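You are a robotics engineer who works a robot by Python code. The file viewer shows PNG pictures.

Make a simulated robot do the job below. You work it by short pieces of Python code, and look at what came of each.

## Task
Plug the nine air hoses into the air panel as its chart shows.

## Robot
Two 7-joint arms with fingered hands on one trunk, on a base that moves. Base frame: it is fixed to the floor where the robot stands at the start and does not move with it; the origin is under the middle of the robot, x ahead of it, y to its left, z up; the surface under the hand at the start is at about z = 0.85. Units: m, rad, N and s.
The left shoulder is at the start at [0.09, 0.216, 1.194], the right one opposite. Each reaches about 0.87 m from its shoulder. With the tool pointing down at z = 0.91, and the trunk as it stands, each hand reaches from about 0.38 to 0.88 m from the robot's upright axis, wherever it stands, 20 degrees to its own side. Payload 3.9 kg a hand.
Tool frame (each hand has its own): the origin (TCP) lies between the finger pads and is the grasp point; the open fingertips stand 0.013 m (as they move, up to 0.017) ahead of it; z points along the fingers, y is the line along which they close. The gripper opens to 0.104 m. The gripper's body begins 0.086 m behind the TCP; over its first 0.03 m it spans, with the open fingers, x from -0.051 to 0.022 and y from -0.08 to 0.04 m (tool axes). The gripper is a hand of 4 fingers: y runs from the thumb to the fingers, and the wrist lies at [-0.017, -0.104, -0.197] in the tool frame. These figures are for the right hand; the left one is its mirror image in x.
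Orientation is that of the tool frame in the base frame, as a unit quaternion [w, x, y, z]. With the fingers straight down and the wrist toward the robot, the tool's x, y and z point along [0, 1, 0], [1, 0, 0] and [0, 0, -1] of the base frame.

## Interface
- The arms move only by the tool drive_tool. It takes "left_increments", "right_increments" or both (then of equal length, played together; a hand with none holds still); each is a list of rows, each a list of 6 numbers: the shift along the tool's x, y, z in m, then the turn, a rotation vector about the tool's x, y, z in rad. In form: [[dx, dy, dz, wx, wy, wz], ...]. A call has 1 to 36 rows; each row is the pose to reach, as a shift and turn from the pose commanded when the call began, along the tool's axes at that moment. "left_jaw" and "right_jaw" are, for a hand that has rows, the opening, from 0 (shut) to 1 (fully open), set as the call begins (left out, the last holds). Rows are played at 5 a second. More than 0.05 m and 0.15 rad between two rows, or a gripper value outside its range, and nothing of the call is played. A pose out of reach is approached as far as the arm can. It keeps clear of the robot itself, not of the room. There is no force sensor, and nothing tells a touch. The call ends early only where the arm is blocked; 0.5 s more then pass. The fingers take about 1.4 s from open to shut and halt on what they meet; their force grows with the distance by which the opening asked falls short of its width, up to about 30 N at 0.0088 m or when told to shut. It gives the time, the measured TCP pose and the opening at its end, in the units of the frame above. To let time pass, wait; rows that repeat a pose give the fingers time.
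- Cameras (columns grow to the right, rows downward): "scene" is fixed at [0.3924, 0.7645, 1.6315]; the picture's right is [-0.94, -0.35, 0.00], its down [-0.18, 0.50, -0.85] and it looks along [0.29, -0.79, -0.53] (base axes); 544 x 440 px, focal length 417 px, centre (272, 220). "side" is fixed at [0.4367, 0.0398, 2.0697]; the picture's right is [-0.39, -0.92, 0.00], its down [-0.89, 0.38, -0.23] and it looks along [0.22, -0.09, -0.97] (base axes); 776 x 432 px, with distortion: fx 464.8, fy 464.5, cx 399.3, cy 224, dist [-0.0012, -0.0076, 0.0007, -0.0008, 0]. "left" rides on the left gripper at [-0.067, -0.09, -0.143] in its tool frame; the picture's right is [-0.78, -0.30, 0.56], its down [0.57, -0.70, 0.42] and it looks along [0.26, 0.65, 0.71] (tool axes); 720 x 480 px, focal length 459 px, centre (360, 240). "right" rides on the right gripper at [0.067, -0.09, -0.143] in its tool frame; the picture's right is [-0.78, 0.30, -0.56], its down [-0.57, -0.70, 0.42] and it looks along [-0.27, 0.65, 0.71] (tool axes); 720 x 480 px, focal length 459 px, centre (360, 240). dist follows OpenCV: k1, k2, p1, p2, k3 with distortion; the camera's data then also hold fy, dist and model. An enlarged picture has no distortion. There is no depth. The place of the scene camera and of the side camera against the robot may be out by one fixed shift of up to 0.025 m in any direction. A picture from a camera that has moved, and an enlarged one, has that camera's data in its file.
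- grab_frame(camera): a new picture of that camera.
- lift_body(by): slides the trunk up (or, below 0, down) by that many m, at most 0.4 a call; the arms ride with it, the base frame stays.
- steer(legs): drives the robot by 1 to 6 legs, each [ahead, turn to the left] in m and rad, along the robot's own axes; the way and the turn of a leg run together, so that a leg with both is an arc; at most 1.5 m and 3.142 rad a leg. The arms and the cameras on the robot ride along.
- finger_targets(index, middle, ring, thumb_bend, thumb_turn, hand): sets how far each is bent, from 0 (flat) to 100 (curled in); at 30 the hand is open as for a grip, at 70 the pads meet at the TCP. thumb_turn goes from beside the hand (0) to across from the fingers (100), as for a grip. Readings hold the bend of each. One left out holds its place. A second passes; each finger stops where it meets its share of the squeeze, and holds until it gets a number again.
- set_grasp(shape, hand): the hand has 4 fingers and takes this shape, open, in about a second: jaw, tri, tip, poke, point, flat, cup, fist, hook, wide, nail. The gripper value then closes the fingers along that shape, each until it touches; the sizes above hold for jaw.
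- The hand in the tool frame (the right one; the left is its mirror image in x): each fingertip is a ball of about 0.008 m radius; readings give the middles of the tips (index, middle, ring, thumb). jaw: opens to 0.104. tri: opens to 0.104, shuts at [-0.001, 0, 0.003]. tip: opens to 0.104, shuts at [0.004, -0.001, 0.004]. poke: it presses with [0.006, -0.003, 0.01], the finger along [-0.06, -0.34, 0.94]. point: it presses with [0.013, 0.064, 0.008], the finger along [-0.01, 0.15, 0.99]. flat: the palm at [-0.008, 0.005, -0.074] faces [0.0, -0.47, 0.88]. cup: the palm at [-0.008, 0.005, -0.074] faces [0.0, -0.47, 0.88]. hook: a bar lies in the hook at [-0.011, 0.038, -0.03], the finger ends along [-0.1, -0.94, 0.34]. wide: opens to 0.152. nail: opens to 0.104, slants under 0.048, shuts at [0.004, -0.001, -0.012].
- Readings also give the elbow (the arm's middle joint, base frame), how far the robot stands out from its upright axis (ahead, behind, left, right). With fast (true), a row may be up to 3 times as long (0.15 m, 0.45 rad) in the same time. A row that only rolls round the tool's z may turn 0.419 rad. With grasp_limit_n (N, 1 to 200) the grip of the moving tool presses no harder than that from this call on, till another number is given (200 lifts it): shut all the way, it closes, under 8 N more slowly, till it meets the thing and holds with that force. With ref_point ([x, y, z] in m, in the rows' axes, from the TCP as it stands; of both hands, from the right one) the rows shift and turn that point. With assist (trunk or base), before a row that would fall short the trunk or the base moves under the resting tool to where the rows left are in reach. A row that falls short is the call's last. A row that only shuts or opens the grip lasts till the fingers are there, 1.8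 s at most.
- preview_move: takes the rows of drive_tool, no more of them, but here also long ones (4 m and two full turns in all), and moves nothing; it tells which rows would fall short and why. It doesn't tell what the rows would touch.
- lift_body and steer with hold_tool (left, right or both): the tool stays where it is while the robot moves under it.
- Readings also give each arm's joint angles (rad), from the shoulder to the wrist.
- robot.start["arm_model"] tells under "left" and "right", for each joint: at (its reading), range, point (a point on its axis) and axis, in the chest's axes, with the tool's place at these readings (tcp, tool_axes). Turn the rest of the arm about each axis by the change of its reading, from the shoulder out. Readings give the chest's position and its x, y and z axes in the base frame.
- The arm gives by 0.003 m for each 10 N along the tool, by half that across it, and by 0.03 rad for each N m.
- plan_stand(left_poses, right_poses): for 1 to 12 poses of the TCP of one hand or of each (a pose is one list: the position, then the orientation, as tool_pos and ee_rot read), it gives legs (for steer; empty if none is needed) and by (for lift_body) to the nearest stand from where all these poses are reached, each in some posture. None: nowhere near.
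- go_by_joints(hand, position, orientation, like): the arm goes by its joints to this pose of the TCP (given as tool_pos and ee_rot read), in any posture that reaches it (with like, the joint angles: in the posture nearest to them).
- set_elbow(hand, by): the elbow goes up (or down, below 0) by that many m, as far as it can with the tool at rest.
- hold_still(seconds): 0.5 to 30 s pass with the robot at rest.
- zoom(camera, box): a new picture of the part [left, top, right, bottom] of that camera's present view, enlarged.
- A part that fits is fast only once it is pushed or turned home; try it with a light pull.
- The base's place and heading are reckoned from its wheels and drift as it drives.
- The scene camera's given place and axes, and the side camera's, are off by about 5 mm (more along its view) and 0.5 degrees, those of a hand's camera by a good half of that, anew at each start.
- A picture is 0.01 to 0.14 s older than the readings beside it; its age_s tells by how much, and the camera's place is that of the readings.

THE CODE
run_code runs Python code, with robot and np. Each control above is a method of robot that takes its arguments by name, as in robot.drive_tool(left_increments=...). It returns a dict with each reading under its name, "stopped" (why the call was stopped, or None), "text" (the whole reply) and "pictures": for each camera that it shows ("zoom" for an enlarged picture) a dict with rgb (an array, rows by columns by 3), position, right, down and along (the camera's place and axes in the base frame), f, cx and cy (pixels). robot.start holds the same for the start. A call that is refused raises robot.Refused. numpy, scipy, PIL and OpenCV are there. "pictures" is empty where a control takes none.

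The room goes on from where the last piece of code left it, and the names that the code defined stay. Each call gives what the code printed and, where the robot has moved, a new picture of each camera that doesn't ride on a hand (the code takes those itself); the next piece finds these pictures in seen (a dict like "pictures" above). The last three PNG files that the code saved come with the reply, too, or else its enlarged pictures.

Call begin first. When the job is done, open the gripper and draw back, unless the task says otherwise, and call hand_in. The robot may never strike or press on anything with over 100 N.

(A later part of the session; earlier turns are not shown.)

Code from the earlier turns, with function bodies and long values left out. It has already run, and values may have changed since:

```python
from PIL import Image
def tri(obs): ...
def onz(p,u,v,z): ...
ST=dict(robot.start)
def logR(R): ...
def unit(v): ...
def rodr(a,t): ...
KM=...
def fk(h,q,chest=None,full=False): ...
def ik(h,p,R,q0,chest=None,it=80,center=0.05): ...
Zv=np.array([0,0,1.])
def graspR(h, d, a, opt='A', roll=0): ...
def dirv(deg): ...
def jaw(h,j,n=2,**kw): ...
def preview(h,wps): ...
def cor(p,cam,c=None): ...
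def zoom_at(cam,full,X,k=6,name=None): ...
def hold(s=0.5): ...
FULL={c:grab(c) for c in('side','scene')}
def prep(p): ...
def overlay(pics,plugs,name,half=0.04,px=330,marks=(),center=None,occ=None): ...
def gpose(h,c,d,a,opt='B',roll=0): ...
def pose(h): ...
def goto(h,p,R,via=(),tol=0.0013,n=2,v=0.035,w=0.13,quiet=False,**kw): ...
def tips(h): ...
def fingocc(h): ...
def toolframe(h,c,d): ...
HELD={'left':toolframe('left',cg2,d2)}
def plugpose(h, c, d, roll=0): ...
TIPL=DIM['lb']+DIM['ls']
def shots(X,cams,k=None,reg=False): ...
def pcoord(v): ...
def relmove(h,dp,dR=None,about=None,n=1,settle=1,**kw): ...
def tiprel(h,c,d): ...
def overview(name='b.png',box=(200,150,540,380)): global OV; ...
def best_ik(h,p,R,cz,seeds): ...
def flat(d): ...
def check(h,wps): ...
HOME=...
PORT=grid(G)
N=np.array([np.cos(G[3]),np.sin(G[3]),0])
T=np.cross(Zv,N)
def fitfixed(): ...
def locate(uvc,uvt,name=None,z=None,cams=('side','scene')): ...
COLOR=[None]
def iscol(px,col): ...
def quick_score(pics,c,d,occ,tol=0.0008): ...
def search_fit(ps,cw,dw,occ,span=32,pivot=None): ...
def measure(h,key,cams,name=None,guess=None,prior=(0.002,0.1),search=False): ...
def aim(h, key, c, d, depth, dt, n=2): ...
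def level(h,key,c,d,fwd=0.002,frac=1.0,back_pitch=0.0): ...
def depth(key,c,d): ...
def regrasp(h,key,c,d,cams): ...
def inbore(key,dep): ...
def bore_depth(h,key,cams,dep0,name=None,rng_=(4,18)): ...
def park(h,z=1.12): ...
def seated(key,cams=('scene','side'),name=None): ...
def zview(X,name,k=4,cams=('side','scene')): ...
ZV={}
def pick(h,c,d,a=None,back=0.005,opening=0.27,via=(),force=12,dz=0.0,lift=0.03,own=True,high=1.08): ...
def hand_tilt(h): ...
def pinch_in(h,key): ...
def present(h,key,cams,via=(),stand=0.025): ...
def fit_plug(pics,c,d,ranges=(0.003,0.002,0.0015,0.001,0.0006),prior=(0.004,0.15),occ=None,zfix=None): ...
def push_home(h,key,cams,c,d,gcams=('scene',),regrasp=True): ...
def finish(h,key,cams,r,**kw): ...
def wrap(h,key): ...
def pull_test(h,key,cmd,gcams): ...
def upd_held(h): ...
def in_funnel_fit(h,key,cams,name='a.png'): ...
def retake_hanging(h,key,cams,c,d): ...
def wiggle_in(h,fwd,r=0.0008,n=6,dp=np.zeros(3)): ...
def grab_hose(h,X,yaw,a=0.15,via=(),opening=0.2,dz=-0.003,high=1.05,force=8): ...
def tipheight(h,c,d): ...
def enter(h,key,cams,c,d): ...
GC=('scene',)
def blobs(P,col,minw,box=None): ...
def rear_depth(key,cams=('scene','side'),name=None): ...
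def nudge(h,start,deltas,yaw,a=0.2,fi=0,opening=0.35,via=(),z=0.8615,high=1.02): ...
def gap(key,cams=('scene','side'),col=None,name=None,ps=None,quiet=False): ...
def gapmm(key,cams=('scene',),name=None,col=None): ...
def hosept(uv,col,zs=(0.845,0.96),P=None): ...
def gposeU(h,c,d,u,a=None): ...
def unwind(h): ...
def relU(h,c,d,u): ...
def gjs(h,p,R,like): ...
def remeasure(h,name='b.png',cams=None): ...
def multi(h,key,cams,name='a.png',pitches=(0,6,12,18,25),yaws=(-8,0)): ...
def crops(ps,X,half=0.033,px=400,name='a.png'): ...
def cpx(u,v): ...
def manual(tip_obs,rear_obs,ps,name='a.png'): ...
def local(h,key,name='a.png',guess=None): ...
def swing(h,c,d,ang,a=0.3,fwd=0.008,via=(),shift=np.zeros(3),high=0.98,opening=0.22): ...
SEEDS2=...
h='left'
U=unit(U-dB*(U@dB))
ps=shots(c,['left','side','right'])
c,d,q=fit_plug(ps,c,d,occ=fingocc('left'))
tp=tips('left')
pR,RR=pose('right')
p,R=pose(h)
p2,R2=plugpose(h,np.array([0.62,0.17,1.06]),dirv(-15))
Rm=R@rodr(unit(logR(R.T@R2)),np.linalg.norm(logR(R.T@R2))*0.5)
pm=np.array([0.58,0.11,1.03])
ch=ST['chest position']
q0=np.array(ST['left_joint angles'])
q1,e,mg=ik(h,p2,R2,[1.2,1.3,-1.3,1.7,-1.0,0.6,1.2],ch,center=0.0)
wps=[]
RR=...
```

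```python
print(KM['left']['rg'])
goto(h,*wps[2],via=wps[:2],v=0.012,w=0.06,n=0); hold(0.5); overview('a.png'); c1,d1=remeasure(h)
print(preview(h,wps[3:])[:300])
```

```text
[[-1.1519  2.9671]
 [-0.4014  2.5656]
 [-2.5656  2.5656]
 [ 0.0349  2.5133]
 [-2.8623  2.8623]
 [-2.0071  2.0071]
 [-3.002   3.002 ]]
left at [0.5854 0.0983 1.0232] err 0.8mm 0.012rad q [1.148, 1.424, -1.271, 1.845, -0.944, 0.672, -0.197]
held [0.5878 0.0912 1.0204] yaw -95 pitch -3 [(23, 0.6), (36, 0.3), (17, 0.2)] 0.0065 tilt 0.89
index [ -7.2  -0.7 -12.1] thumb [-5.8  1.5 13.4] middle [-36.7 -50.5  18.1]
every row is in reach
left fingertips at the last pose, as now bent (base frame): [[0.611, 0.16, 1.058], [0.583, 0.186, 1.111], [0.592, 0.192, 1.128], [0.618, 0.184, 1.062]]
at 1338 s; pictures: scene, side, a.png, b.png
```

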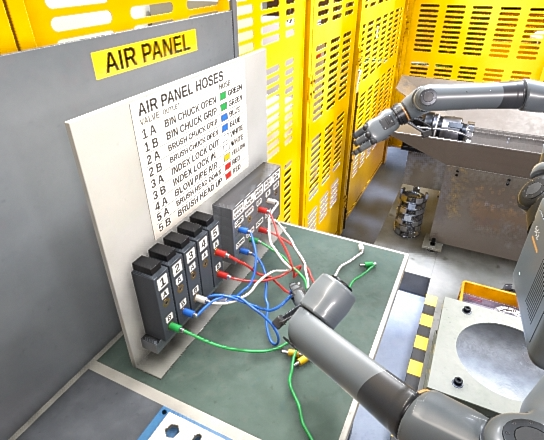

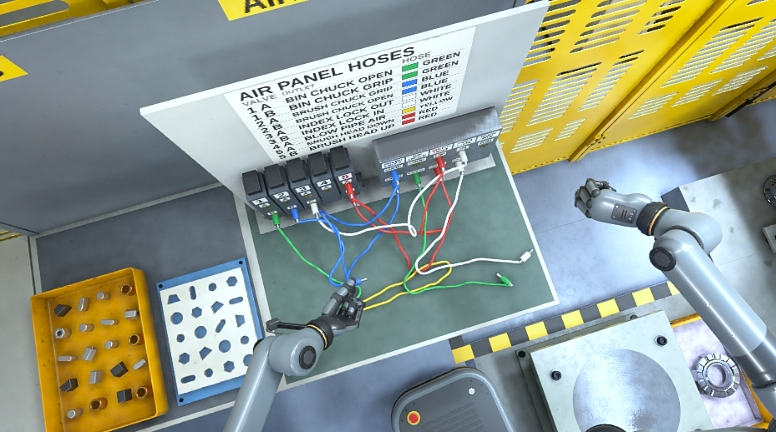

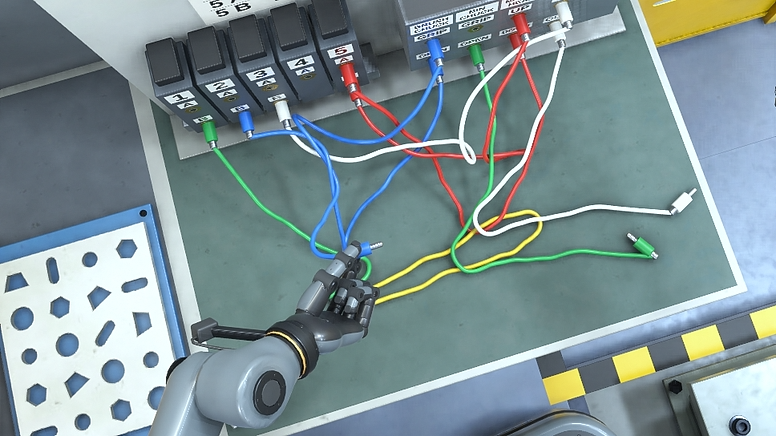

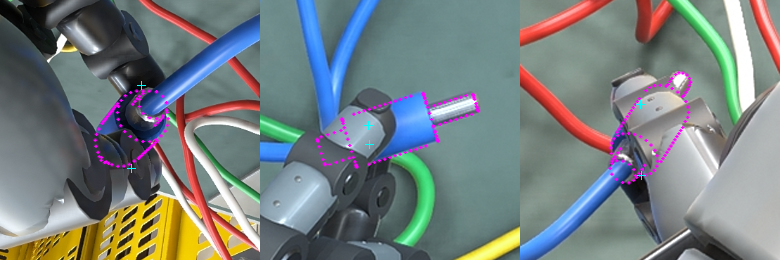

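```python
goto(h,*wps[-1],via=wps[3:-1],v=0.012,w=0.06,n=0); hold(0.5); overview('a.png'); c1,d1=remeasure(h)
z=cor(zoom_at('scene',FULL['scene'],np.array([0.70,0.15,0.98]),3.0),'scene'); Image.fromarray(z['rgb']).save('c.png')
```

```text
left at [0.6146 0.1742 1.0634] err 2.1mm 0.006rad q [1.222, 1.581, -1.386, 1.864, -0.415, 0.391, 1.141]
held [0.6206 0.1705 1.063 ] yaw -19 pitch 17 [(32, 0.4), (19, 0.2), (40, 0.1)] 0.0065 tilt 0.77
index [ -7.  -12.3  -3.4] thumb [-6.5 13.1  0.5] middle [-24.6   3.2  57.5]
at 1345 s; pictures: scene, side, a.png, b.png, c.png
```

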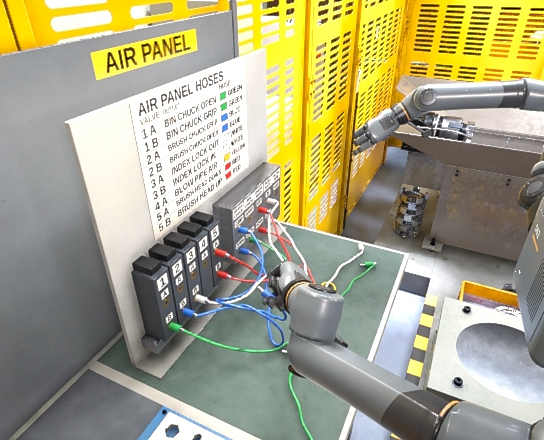

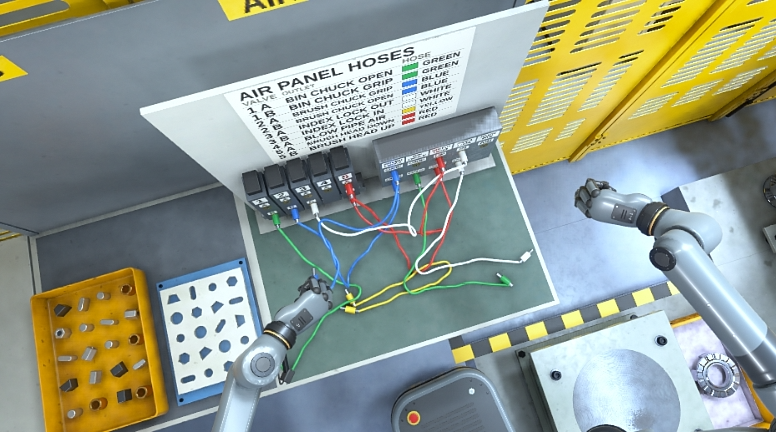

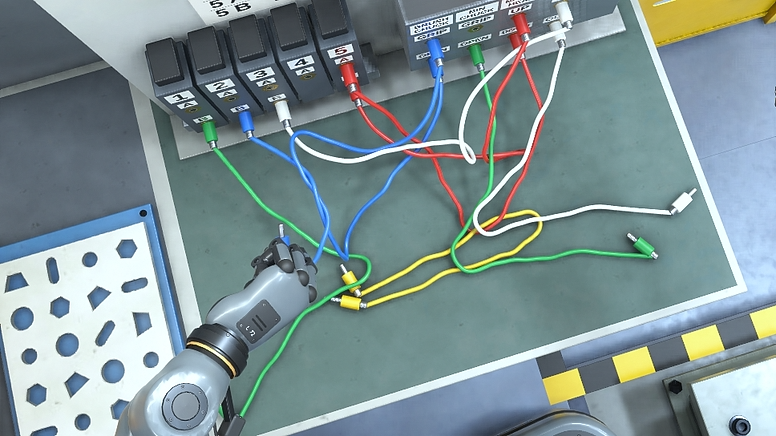

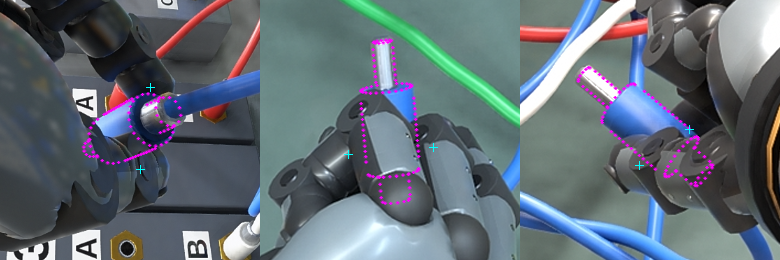

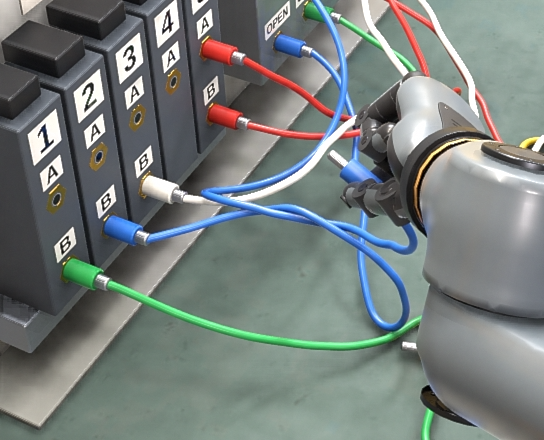

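```python
key='2A'; CAMS=[h,'scene','side']; HELD[h]=toolframe(h,c1,d1)
dt=unit(N+Zv*np.tan(np.radians(16)))
wps=[plugpose(h,PORT[key]-N*0.11+Zv*0.025+T*0.01,dt),plugpose(h,PORT[key]-N*0.028-dt*TIPL,dt)]
if check(h,wps+[plugpose(h,PORT[key]-N*0.01,N)]):
    goto(h,*wps[-1],via=wps[:-1],v=0.01,w=0.06,n=1); hold(0.5); overview('c.png')
    c,d=measure(h,key,CAMS,'a.png',search=True); tiprel(h,c,d); print(hand_tilt(h))
    z=cor(zoom_at('scene',FULL['scene'],np.array([0.74,0.15,0.98]),3.5),'scene'); Image.fromarray(z['rgb']).save('b.png')
```

```text
left at [0.7703 0.1782 1.0143] err 1.9mm 0.007rad q [1.281, 1.098, -1.466, 1.225, -0.372, 0.374, 1.178]
2A tip [-27.1  -0.1  -0.1] ang [-1.1 15.1] dev [ 0.1 -1.  -0.5] [(28, 0.2), (26, 0.2), (21, 0.1)] w 0.0065 S
index [ -6.6 -11.6  -2.3] thumb [-6.8 14.   0.2] middle [-25.1   6.7  57.5]
0.7338522940719041
at 1351 s; pictures: scene, side, c.png, a.png, b.png
```

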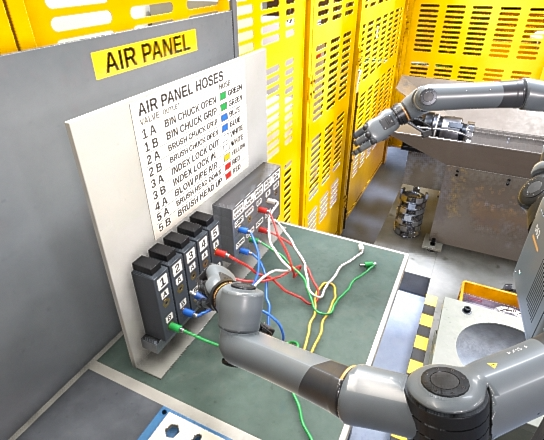

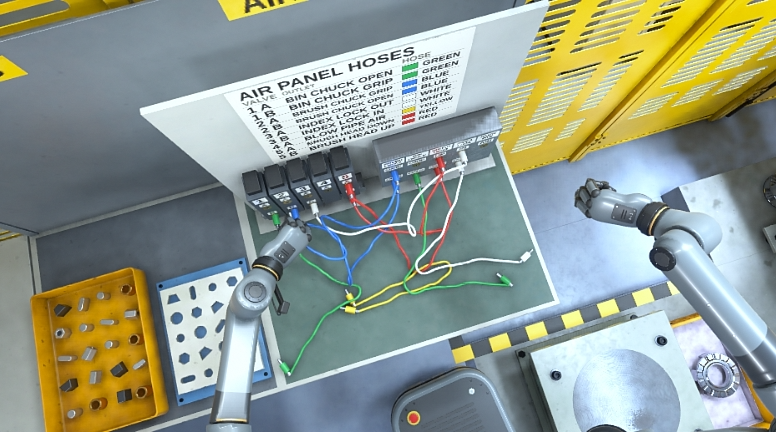

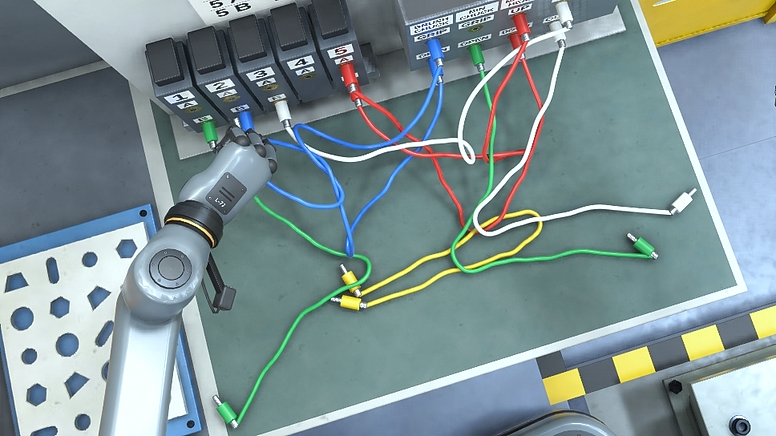

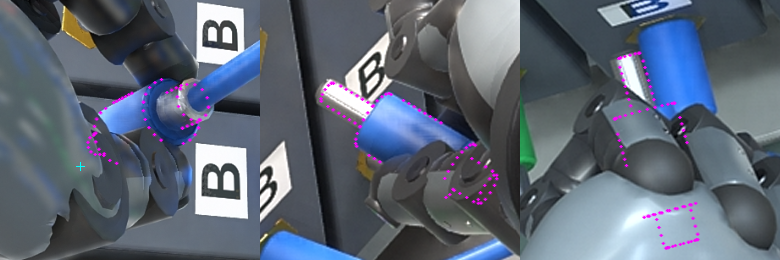

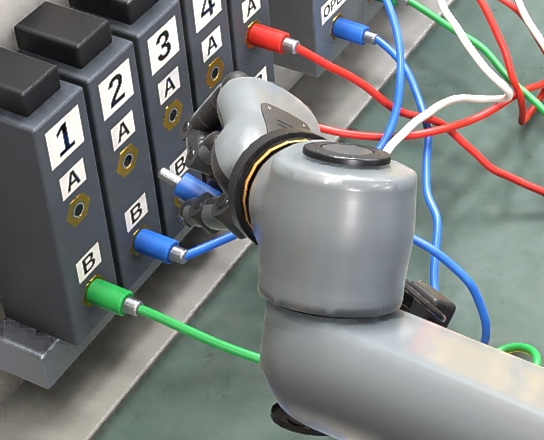

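```python
r=enter(h,key,CAMS,c,d); print(r,hand_tilt(h))
if r is not None: tiprel(h,*r)
```

```text
2A tip [-8.5 -0.4 -1. ] ang [-0.  13.5] dev [ 0.1 -0.1 -0.8] [(30, 0.0), (27, 0.0), (8, 0.0)] w 0.0065 
2A tip [-1.9  0.1  0.1] ang [ 0.8 14.6] dev [-0.2  0.3  0.3] [(30, 0.4), (32, 0.0), (7, 0.0)] w 0.0065 
2A funnel fit: tip [0.2 0.9 1. ] ang [ 2.1 14.4] [(33, 0.5), (29, 0.1), (7, 0.1)] w 0.0065 tilt 0.68 ch -0.0001
index [ -5.8 -12.7  -4.1] thumb [-4.9 12.9 -2.1] middle [-21.1   7.4  56. ]
2A funnel fit: tip [ 0.7 -0.1 -0.6] ang [1.5 9.2] [(27, 0.9), (31, 0.3), (5, 0.2)] w 0.0065 tilt 0.68 ch -0.0001
index [ -6.3 -12.6  -2.2] thumb [-5.7 13.  -0.9] middle [-27.2   7.3  56.4]
2A funnel fit: tip [-0.2  0.6  0.2] ang [-2.8  0.7] [(28, 0.3), (32, 0.2), (5, 0.1)] w 0.0063 tilt 0.67 ch -0.0001
index [ -2.9 -16.   -5.5] thumb [-4.3  9.5 -4.1] middle [-33.4   1.5  49.5]
2A tip [ 3.1 -1.7 -2. ] ang [-4.9 -1.3] dev [ 0.  -0.7 -1.5] [(26, 0.6), (31, 0.2), (5, 0.2)] w 0.0064 
  gap 11.6 tips -3.0 -0.0016
2A tip [ 5.9 -0.9 -1.1] ang [-6.5 -3.6] dev [-0.4  0.5  0.2] [(27, 0.3), (24, 0.0), (5, 0.0)] w 0.0066 
  gap 7.5 tips -3.3 -0.0015
(array([0.8094, 0.1732, 1.0212]), array([ 0.9729, -0.2225, -0.0633])) 0.6717805689068538
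index [ -1.  -14.9  -4.5] thumb [-4.8 11.7 -2.1] middle [-36.7  -0.4  48.2]
at 1359 s; pictures: scene, side, a.png
```

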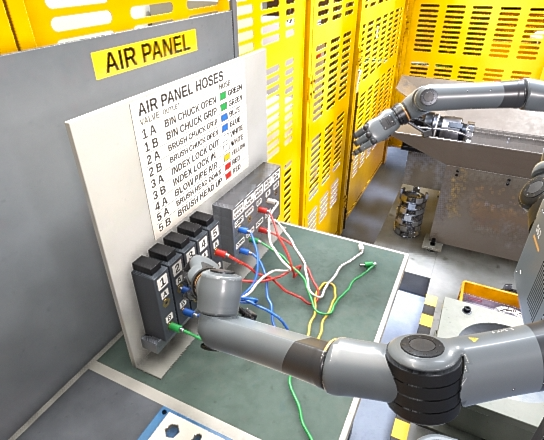

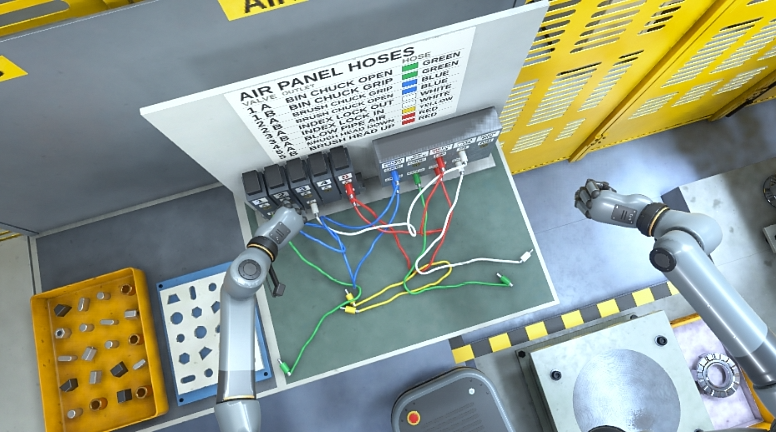

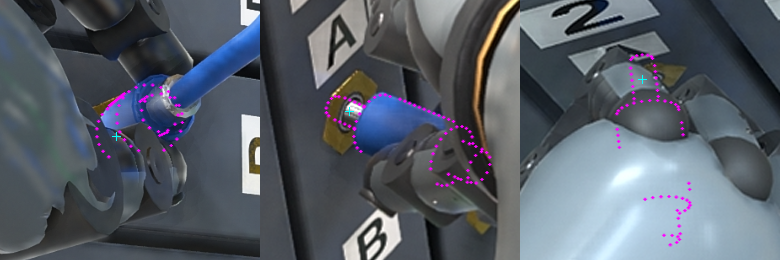

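```python
pc=tips(h)[[0,3]].mean(0); print(pcoord(pc-PORT[key])*1000)
relmove(h,N*0.001,-T*0.15,about=pc,n=5)
g=gapmm(key,GC,name='b.png'); c,d=local(h,key,guess=inbore(key,(14.5-g)/1000)); print(g); tiprel(h,*inbore(key,(14.5-g)/1000))
```

```text
[-24.6489   0.9701  -2.3982]
2A tip [8.1 0.3 0.3] ang [0.4 2.8] [(32, 0.6), (32, 0.2), (9, 0.2)] tilt 0.82 w 0.0066
index [ -4.2 -12.7  -2.8] thumb [-4.8 14.1 -0.2] middle [-40.    5.6  48.7]
6.8
index [ -3.5 -12.6  -4. ] thumb [-4.5 14.2 -1.4] middle [-41.9   5.4  45.7]
at 1361 s; pictures: scene, side, b.png, a.png
```

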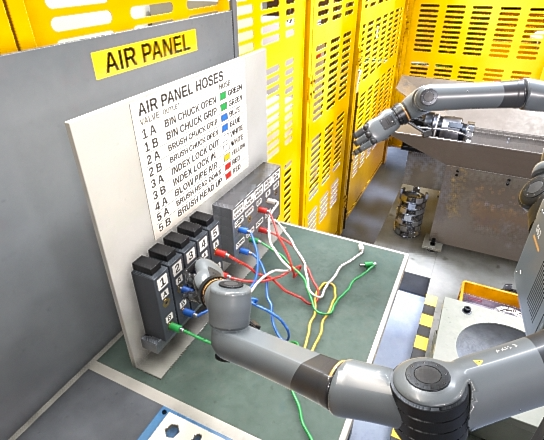

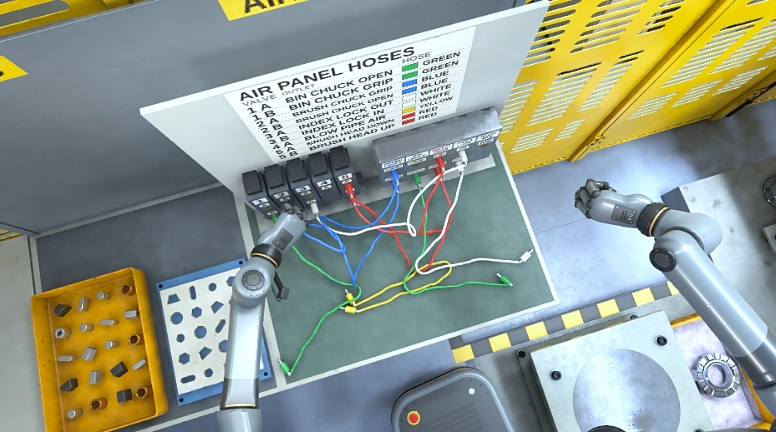

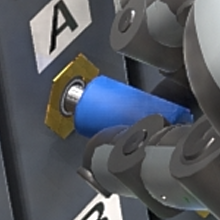

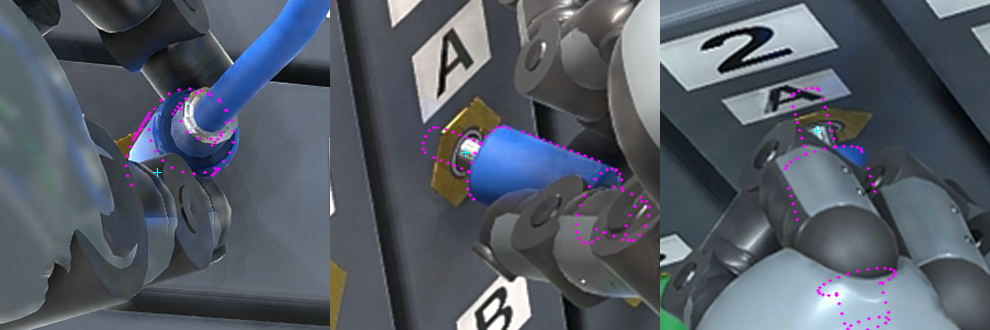

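```python
finish(h,key,CAMS,inbore(key,0.0077),regrasp=False)
```

```text
cmd 17 pinch 14.0 gap 0.2 ch -0.0030 | cmd 19 pinch 15.2 gap 0.2 ch -0.0025
under pull: gap 0.0 pinch -18.0 -0.0 0.0086
home True
2A final gap [0.0, -0.4]
at 1375 s; pictures: scene, side, b.png, a.png, c.png
```

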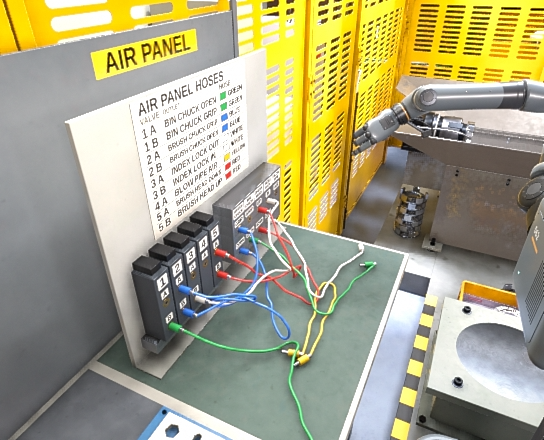

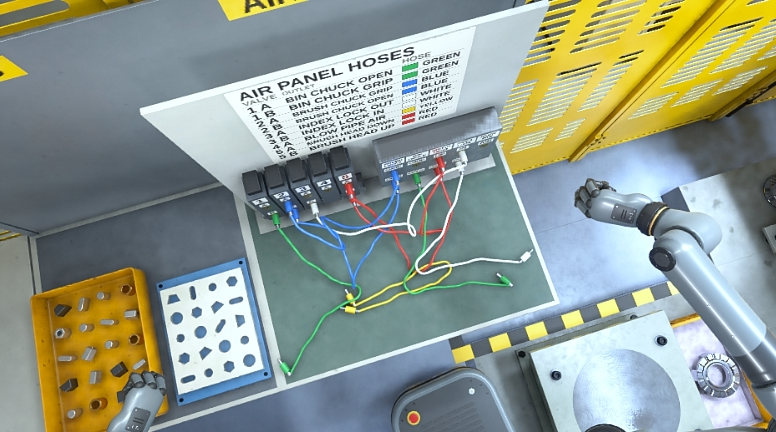

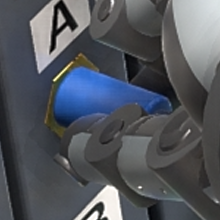

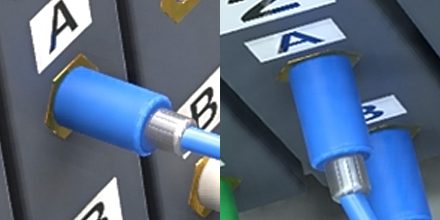

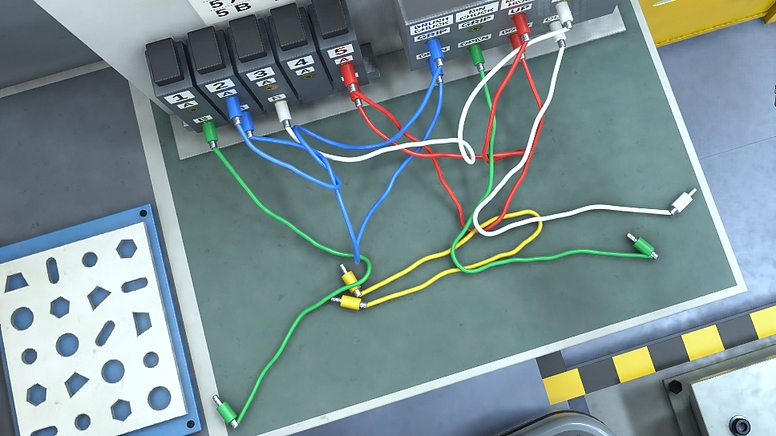

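```python
h='left'; COLOR[0]='green'
c,d=locate((227,413),(214,396),'b.png',cams=('side',))
c[2]=0.8588; d=flat(d); print(c)
print(ST['left_joint angles'])
zview(onz(OV,350,270,0.87),'c.png',6)
```

```text
plug [0.4802 0.3441 0.8602] yaw 18 pitch 5 [(58, 0.0)]
[0.4802 0.3441 0.8588]
[1.194, 2.065, -1.583, 1.564, -0.271, 0.548, 0.956]
at 1375 s; pictures: b.png, c.png
```

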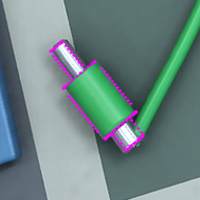

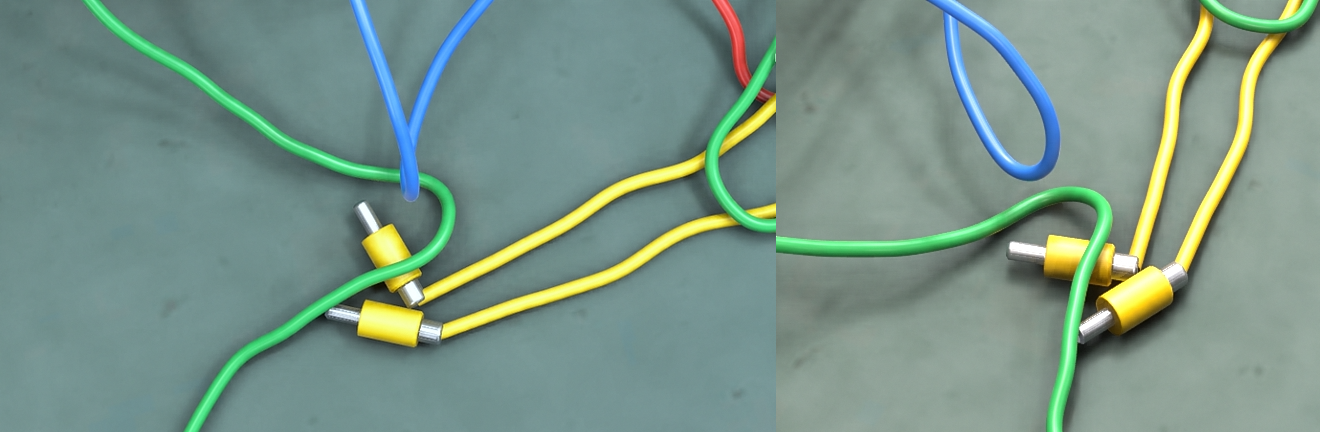

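```python
print(swing(h,c,d,22,a=0.25,fwd=0.008,shift=np.array([0.085,-0.03,0]),high=0.98))
p,R=pose(h); goto(h,*HOME[h],via=[(p+Zv*0.1,R)],n=0,quiet=True); overview('a.png')
```

```text
left at [0.4885 0.348  0.8657] err 3.3mm 0.008rad q [0.85, 1.85, -1.543, 1.939, -0.232, 0.358, 1.199]
index [  7.  -18.3   2.6] thumb [ 5.3 20.1  0.8] middle [ 7.4 11.  53. ]
index [  5.7 -12.2   0.5] thumb [ 7.9 15.3  1.3] middle [ 6.6  8.9 58.9]
True
left at [0.5585 0.5778 1.0821] err 3.4mm 0.007rad q [1.887, 2.082, -2.166, 1.515, -0.513, 0.606, 1.084]
at 1392 s; pictures: scene, side, a.png
```

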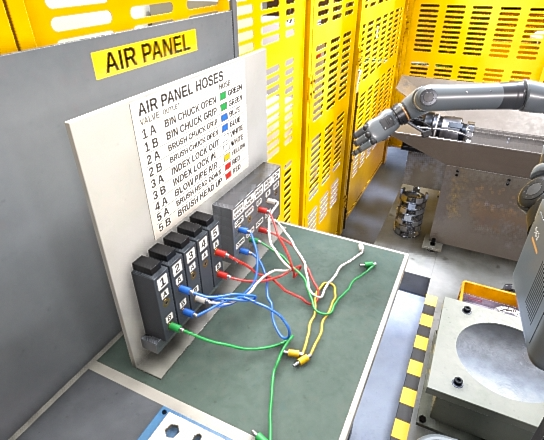

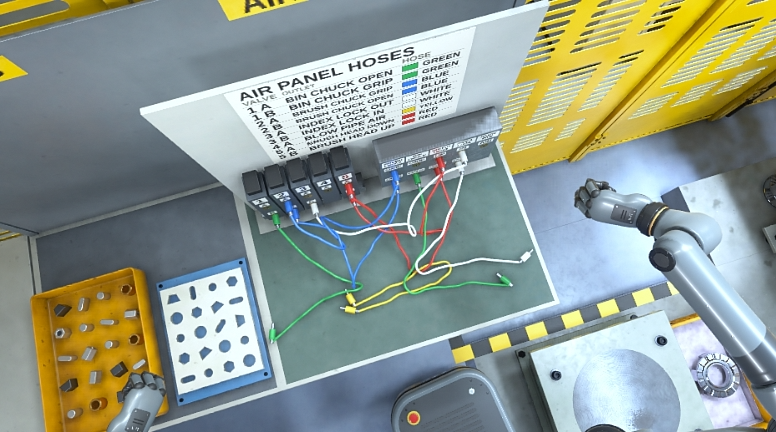

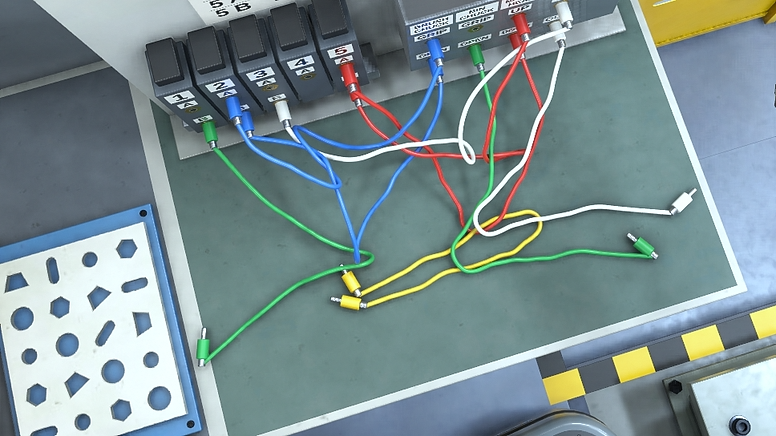

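```python
c,d=locate((203,350),(204,329),'b.png',cams=('side',))
zview(np.array([0.57,0.27,0.86]),'a.png',6)
img=prep(ZV['side']); m=iscol(img,'green')
for u in (300,340,380,420,460,500,560,620):
    vs=np.where(m[:,u])[0]; vs=vs[vs>60]
    if len(vs): v=np.median(vs); print(u,v,hosept((u,v),'green',zs=(0.848,0.92)))
```

```text
plug [0.5717 0.3467 0.8562] yaw -22 pitch 1 [(48, 0.0)]
300 262.0 [(array([0.5669, 0.311 , 0.8615]), 27.5)]
340 225.0 [(array([0.5741, 0.2886, 0.867 ]), 38.5)]
380 191.5 [(array([0.5803, 0.2672, 0.87  ]), 45.0)]
420 159.5 [(array([0.5864, 0.2469, 0.8685]), 41.5)]
460 126.0 [(array([0.591 , 0.2235, 0.884 ]), 72.5)]
500 96.0 [(array([0.6   , 0.2073, 0.854 ]), 13.0), (array([0.5957, 0.2028, 0.887 ]), 50.0)]
560 67.0 [(array([0.5986, 0.176 , 0.8755]), 55.5)]
at 1392 s; pictures: b.png, a.png
```

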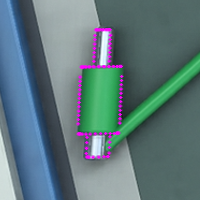

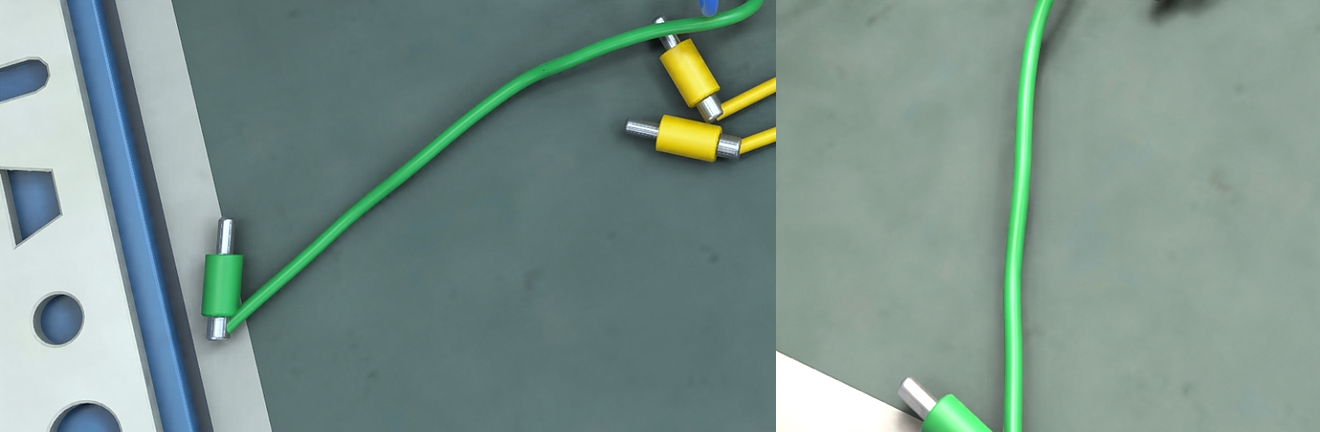

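```python
h='right'; X=onz(ZV['side'],385,187.5,0.858); X[2]=0.8615; print(X, ST['right_joint angles'])
if gjs(h,np.array([0.58,-0.2,1.14]),graspR(h,dirv(-40),0.3,'B'),[1.2,1.4,-1.1,2.0,1.3,-1.0,0.0]):
    if grab_hose(h,X,-72,a=0.1,opening=0.2,dz=-0.002,force=10,high=1.05,via=[(np.array([0.54,0.1,1.12]),graspR(h,dirv(-60),0.1,'B'))]):
        relmove(h,Zv*0.04+np.array([0,-0.01,0]),n=8); hold(0.5)
        z=cor(zoom_at('scene',FULL['scene'],np.array([0.57,0.27,0.89]),4),'scene'); Image.fromarray(z['rgb']).save('b.png')
```

```text
[0.5824 0.2669 0.8615] [0.693, 2.251, -0.635, 1.983, 2.531, -0.553, -1.48]
gjs [ 1.35  1.5  -0.93  2.09  1.58 -1.11  0.03] xmax 0.580 zmin 1.114 y -0.45 -0.2
right gj None [0.5794, -0.1999, 1.1398] [1.292, 1.48, -0.866, 2.089, 1.571, -1.138, 0.03]
right at [0.5818 0.2626 0.8655] err 3.1mm 0.004rad q [1.6, -0.222, -1.702, 0.871, 0.955, -1.189, 1.613]
0.0002 [[0.0068, 0.0042, 0.0041], [-0.0105, -0.0038, -0.0562], [-0.0302, -0.0057, -0.0637], [-0.0014, -0.0123, 0.0046]]
at 1408 s; pictures: scene, side, a.png, b.png
```

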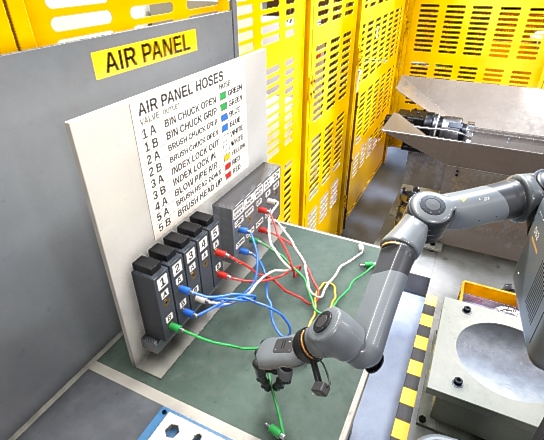

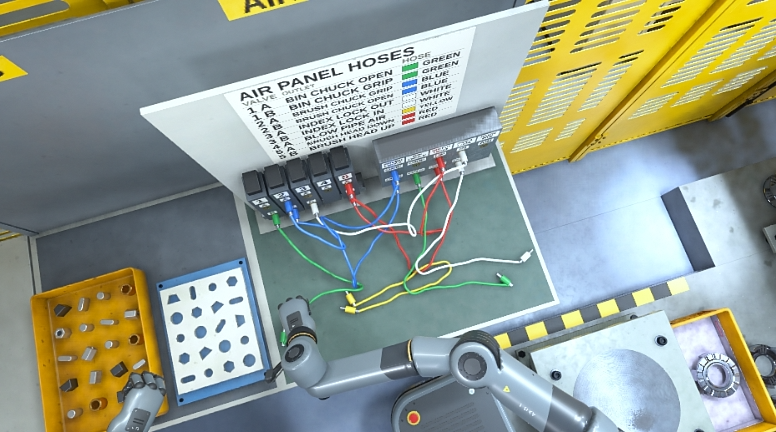

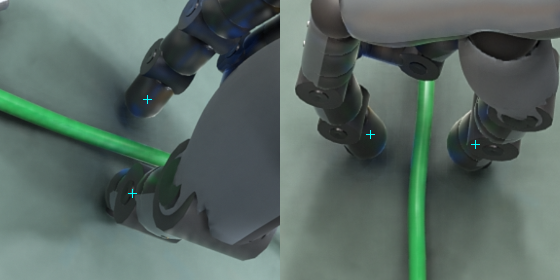

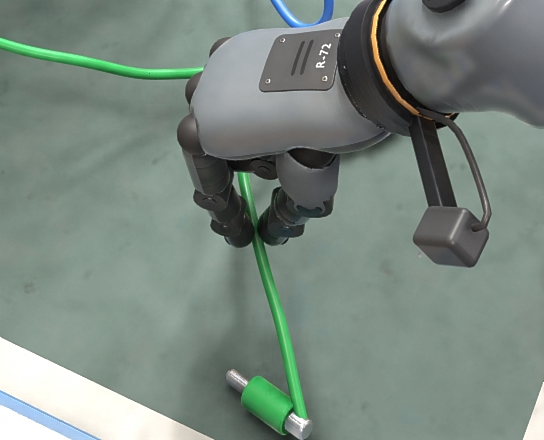

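```python
p,R=pose(h); p2,R2=gpose(h,np.array([0.58,0.17,1.09]),dirv(-55),0.05)
wps=[(p+np.array([0,-0.015,0.06]),R),(p2,R2)]
if check(h,wps):
    goto(h,p2,R2,via=wps[:1],v=0.008,w=0.05,n=0); hold(5.0); overview('a.png')
    X=np.array([0.54,0.235,1.01]); ps=shots(X,['scene','side','right']); crops(ps,X,half=0.08,name='b.png')
```

```text
right at [0.5826 0.1679 1.0924] err 1.6mm 0.004rad q [1.817, 0.475, -1.391, 1.604, 1.168, -1.257, 1.274]
at 1419 s; pictures: scene, side, a.png, b.png
```

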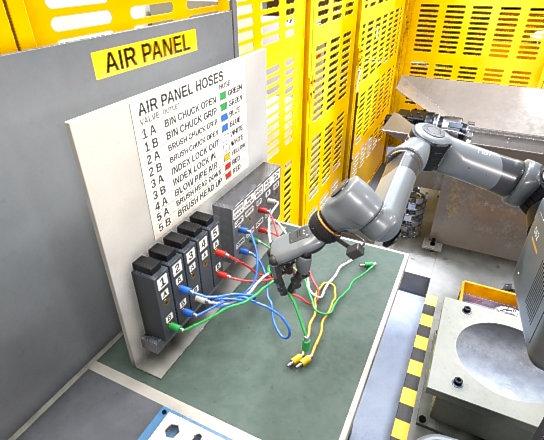

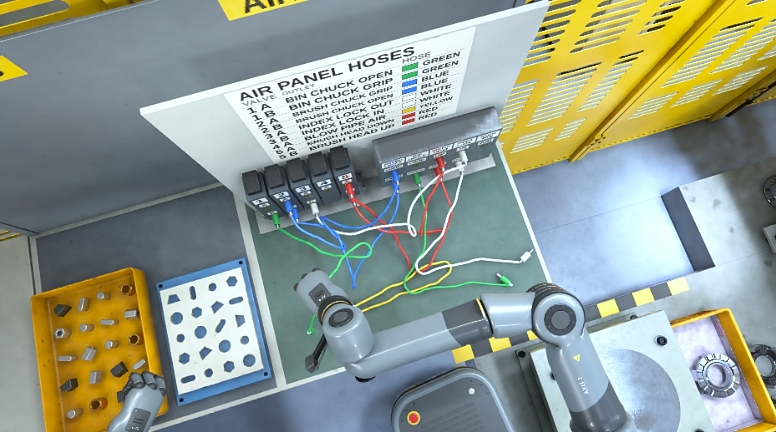

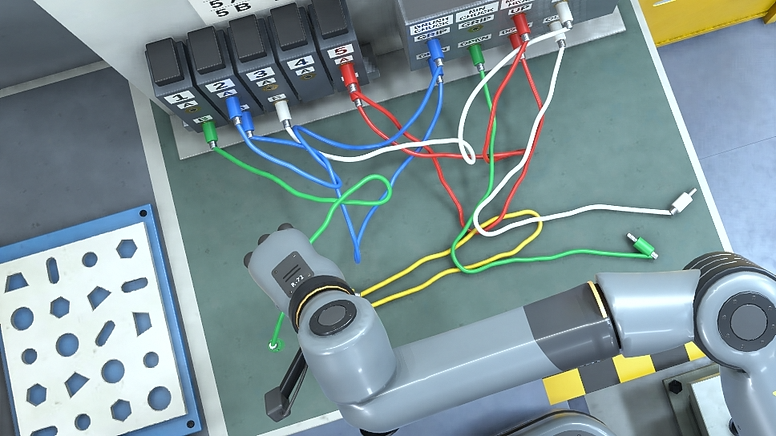

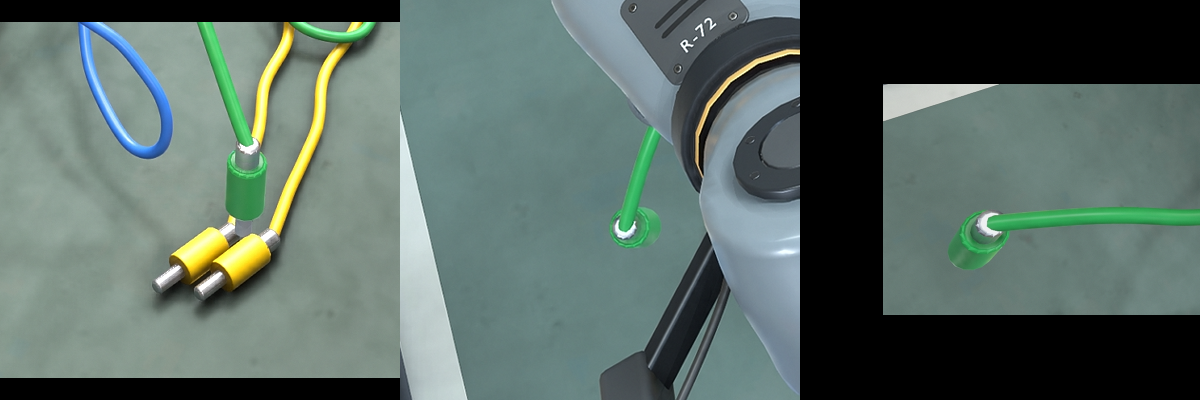

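```python
X,e=tri([cpx(247,188),cpx(637,229),cpx(977,241)]); print(X,e)
cB,dB,q=fit_plug(ps,X,-Zv); print(cB,dB,q)
def handpts(h,p,R):
    s=1 if h=='right' else -1
    P=[(0.007,0.015,0.004,.009),(0.008,0.035,-0.015,.011),(0.01,0.048,-0.042,.012),(0.01,0.03,-0.085,.014),(-0.032,0.038,-0.048,.012),(-0.032,0.028,-0.088,.014),(0,-0.018,0.003,.009),(0,-0.04,-0.02,.012),(0,-0.055,-0.06,.016),
       (-0.014,-0.01,-0.11,.038),(-0.014,-0.045,-0.125,.04),(-0.017,-0.08,-0.165,.04),(-0.017,-0.104,-0.197,.05),(0.067,-0.09,-0.143,.022),(0.03,-0.085,-0.155,.012)]
    P=np.array(P); P[:,0]*=s; return p+P[:,:3]@R.T,P[:,3]
def handgap(pl,Rl,pr,Rr):
    a,ra=handpts('left',pl,Rl); b,rb=handpts('right',pr,Rr); D=np.linalg.norm(a[:,None]-b[None],axis=2)-ra[:,None]-rb[None]; i=np.unravel_index(D.argmin(),D.shape); return round(D.min(),3),i
for ua in (50,70,90,110,130):
    pG,RG=gposeU('left',cB-dB*0.007,dB,dirv(ua)); print(ua,handgap(pG,RG,*pose('right')),best_ik('left',pG,RG,1.18,SEEDS2))
overlay(ps,[(cB,dB)],'a.png',px=200)
```

```text
[0.5234 0.2255 1.013 ] [0.1, 0.6, 0.7]
[0.5241 0.2249 1.0145] [ 0.0122 -0.0019 -0.9999] [(46, 0.2), (31, 0.2), (50, 1.0)]
50 (np.float64(0.038), (np.int64(2), np.int64(0))) (np.float64(0.65), array([ 0.5,  1.3, -0.3,  1.9,  2. , -1.2,  0.3]))
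70 (np.float64(0.046), (np.int64(13), np.int64(13))) (np.float64(0.4), array([ 0.3,  1.6, -0.3,  2.1,  1.9, -0.7,  0.7]))
90 (np.float64(0.029), (np.int64(13), np.int64(13))) (np.float64(0.49), array([ 0.8,  1.9, -1.1,  2. , -1.1,  0.4, -2.5]))
110 (np.float64(0.014), (np.int64(13), np.int64(13))) (np.float64(0.32), array([ 0.9,  1.9, -1. ,  2.2, -1.8,  0.6, -1.4]))
130 (np.float64(0.006), (np.int64(13), np.int64(13))) (np.float64(0.18), array([ 1.1,  1.8, -1.1,  2.3, -2.2,  1. , -0.8]))
at 1419 s; pictures: a.png
```

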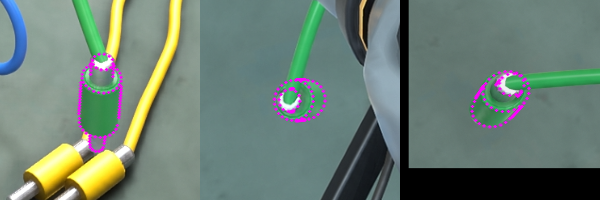

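```python
h='right'; pR,RR=pose(h); pc=tips(h)[[0,3]].mean(0)
Q=rodr(np.array([1.,0,0]),0.35); newpc=np.array([0.61,0.05,1.11]); p2=newpc+Q@(pR-pc); R2=Q@RR
if check(h,[(p2,R2)]):
    goto(h,p2,R2,v=0.008,w=0.04,n=0); hold(5.0)
    X=newpc+(cB-pc); ps=shots(X,['scene','side','right']); crops(ps,X,half=0.06); overview('b.png')
    for ua in (70,90,110):
        pG,RG=gposeU('left',X+Zv*0.012,-Zv,dirv(ua)); print(ua,handgap(pG,RG,*pose('right')),best_ik('left',pG,RG,1.18,SEEDS2))
```

```text
right at [0.613  0.0475 1.1161] err 2.6mm 0.005rad q [1.562, 0.969, -1.258, 1.925, 1.141, -0.939, 1.269]
70 (np.float64(0.056), (np.int64(2), np.int64(0))) (np.float64(0.39), array([ 0.5,  1. , -0.3,  2.1,  1.3, -1.2,  1.1]))
90 (np.float64(0.071), (np.int64(13), np.int64(13))) (np.float64(0.23), array([ 0.4,  0.9, -0.3,  2.3,  0.9, -1.3,  1.5]))
110 (np.float64(0.048), (np.int64(13), np.int64(13))) (np.float64(0.37), array([ 1.3,  1.5, -1.2,  2.1, -2. ,  0.9, -1.1]))
at 1428 s; pictures: scene, side, a.png, b.png
```

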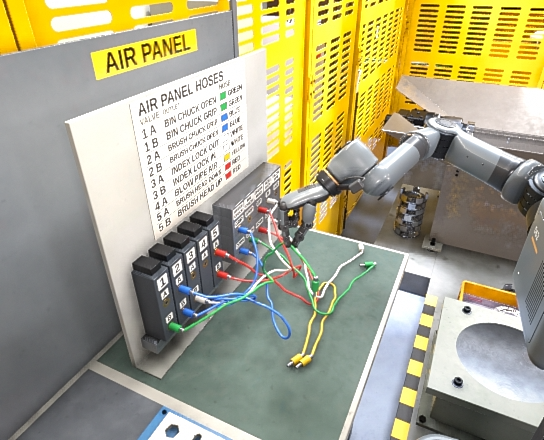

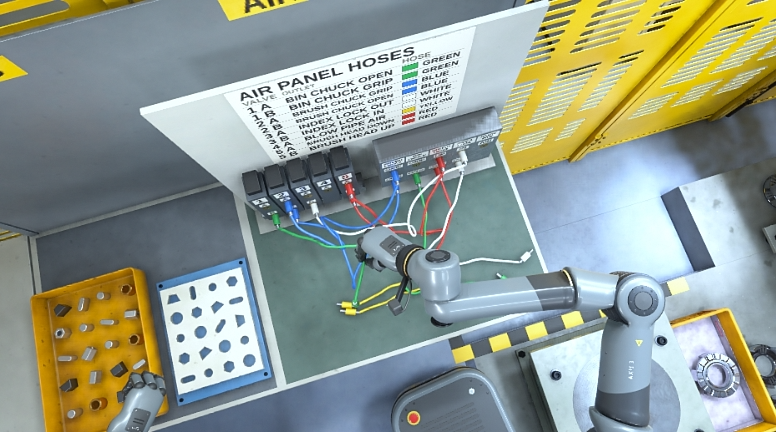

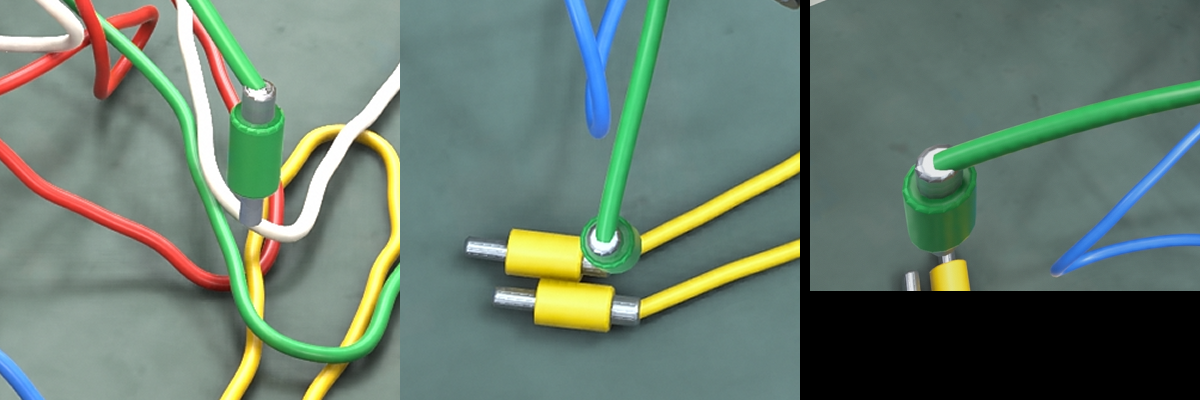

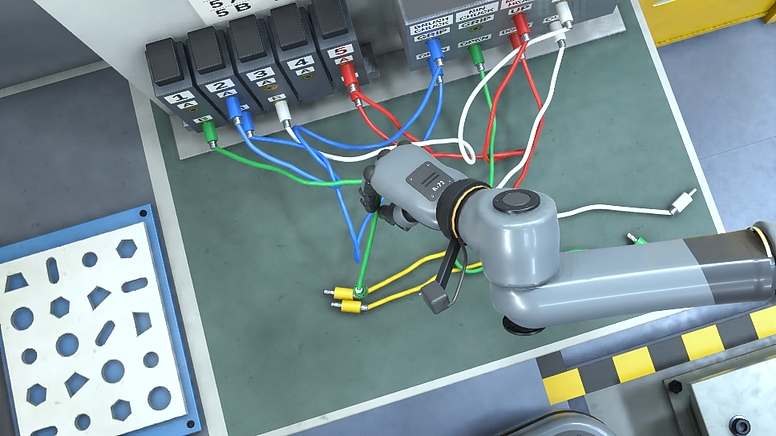

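```python
def air_fit(h,c,d,U,name='a.png',cams=('left','right','side')):
    ps=shots(c,cams); c,d,q=fit_plug(ps,c,d,occ=fingocc(h)); tp=tips(h); print(c,d,q); relU(h,c,d,U)
    overlay(ps,[(c,d)],name,px=280,marks=[tp[0],tp[3]]); return c,d
def air_approach(h,c,d,U,pS=None,like=None):
    pG,RG=gposeU(h,c-d*0.0065-U*0.001,d,U)
    if pS is not None and not gjs(h,pS,RG,like): return None
    jaw(h,0.32,2,grasp_limit_n=12)
    if not check(h,[(pG+U*0.04,RG),(pG,RG)]): return None
    goto(h,pG+U*0.04,RG,v=0.015,quiet=True); hold(0.5); c,d=air_fit(h,c,d,U,'b.png')
    pG,RG=gposeU(h,c-d*0.0065-U*0.001,d,U)
    goto(h,pG+U*0.016,RG,v=0.01,quiet=True,n=0); goto(h,pG,RG,v=0.006); jaw(h,0.22,3,grasp_limit_n=12)
    return air_fit(h,c,d,U)
X,e=tri([cpx(255,153),cpx(612,245),cpx(940,210)]); cB,dB,q=fit_plug(ps,X,-Zv); print(cB,dB,q)
h='left'; U=dirv(95)
r=air_approach(h,cB,-Zv,U,np.array([0.56,0.30,1.10]),[1.2,1.7,-1.2,1.9,-1.6,0.8,-1.7])
```

```text
[0.5392 0.1057 1.0609] [ 0.0128  0.014  -0.9998] [(41, 0.1), (48, 0.2), (52, 1.7)]
gjs [ 1.11  1.93 -1.2   1.83 -0.88  0.66 -2.56] xmax 0.613 zmin 1.082 y 0.3 0.58
left gj None [0.5597, 0.2986, 1.0991] [1.676, 1.932, -1.765, 1.827, -0.918, 0.67, -2.56]
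[0.5392 0.1055 1.0593] [ 0.0209 -0.0059 -0.9998] [(52, 0.8), (42, 1.9), (29, 0.2)]
index [ -4.7 -24.1  40.5] thumb [-7.7 24.4 37.6] w 0.03
left at [0.5393 0.1097 1.0651] err 0.9mm 0.006rad q [1.77, 1.62, -1.689, 2.098, -1.651, 0.607, -1.538]
[0.5393 0.1057 1.0605] [ 0.0325  0.0154 -0.9994] [(24, 0.4), (38, 1.7), (39, 0.3)]
index [ -4.4 -20.4  -0.3] thumb [-6.9 18.8 -2.1] w 0.0243
at 1444 s; pictures: scene, side, b.png, a.png
```

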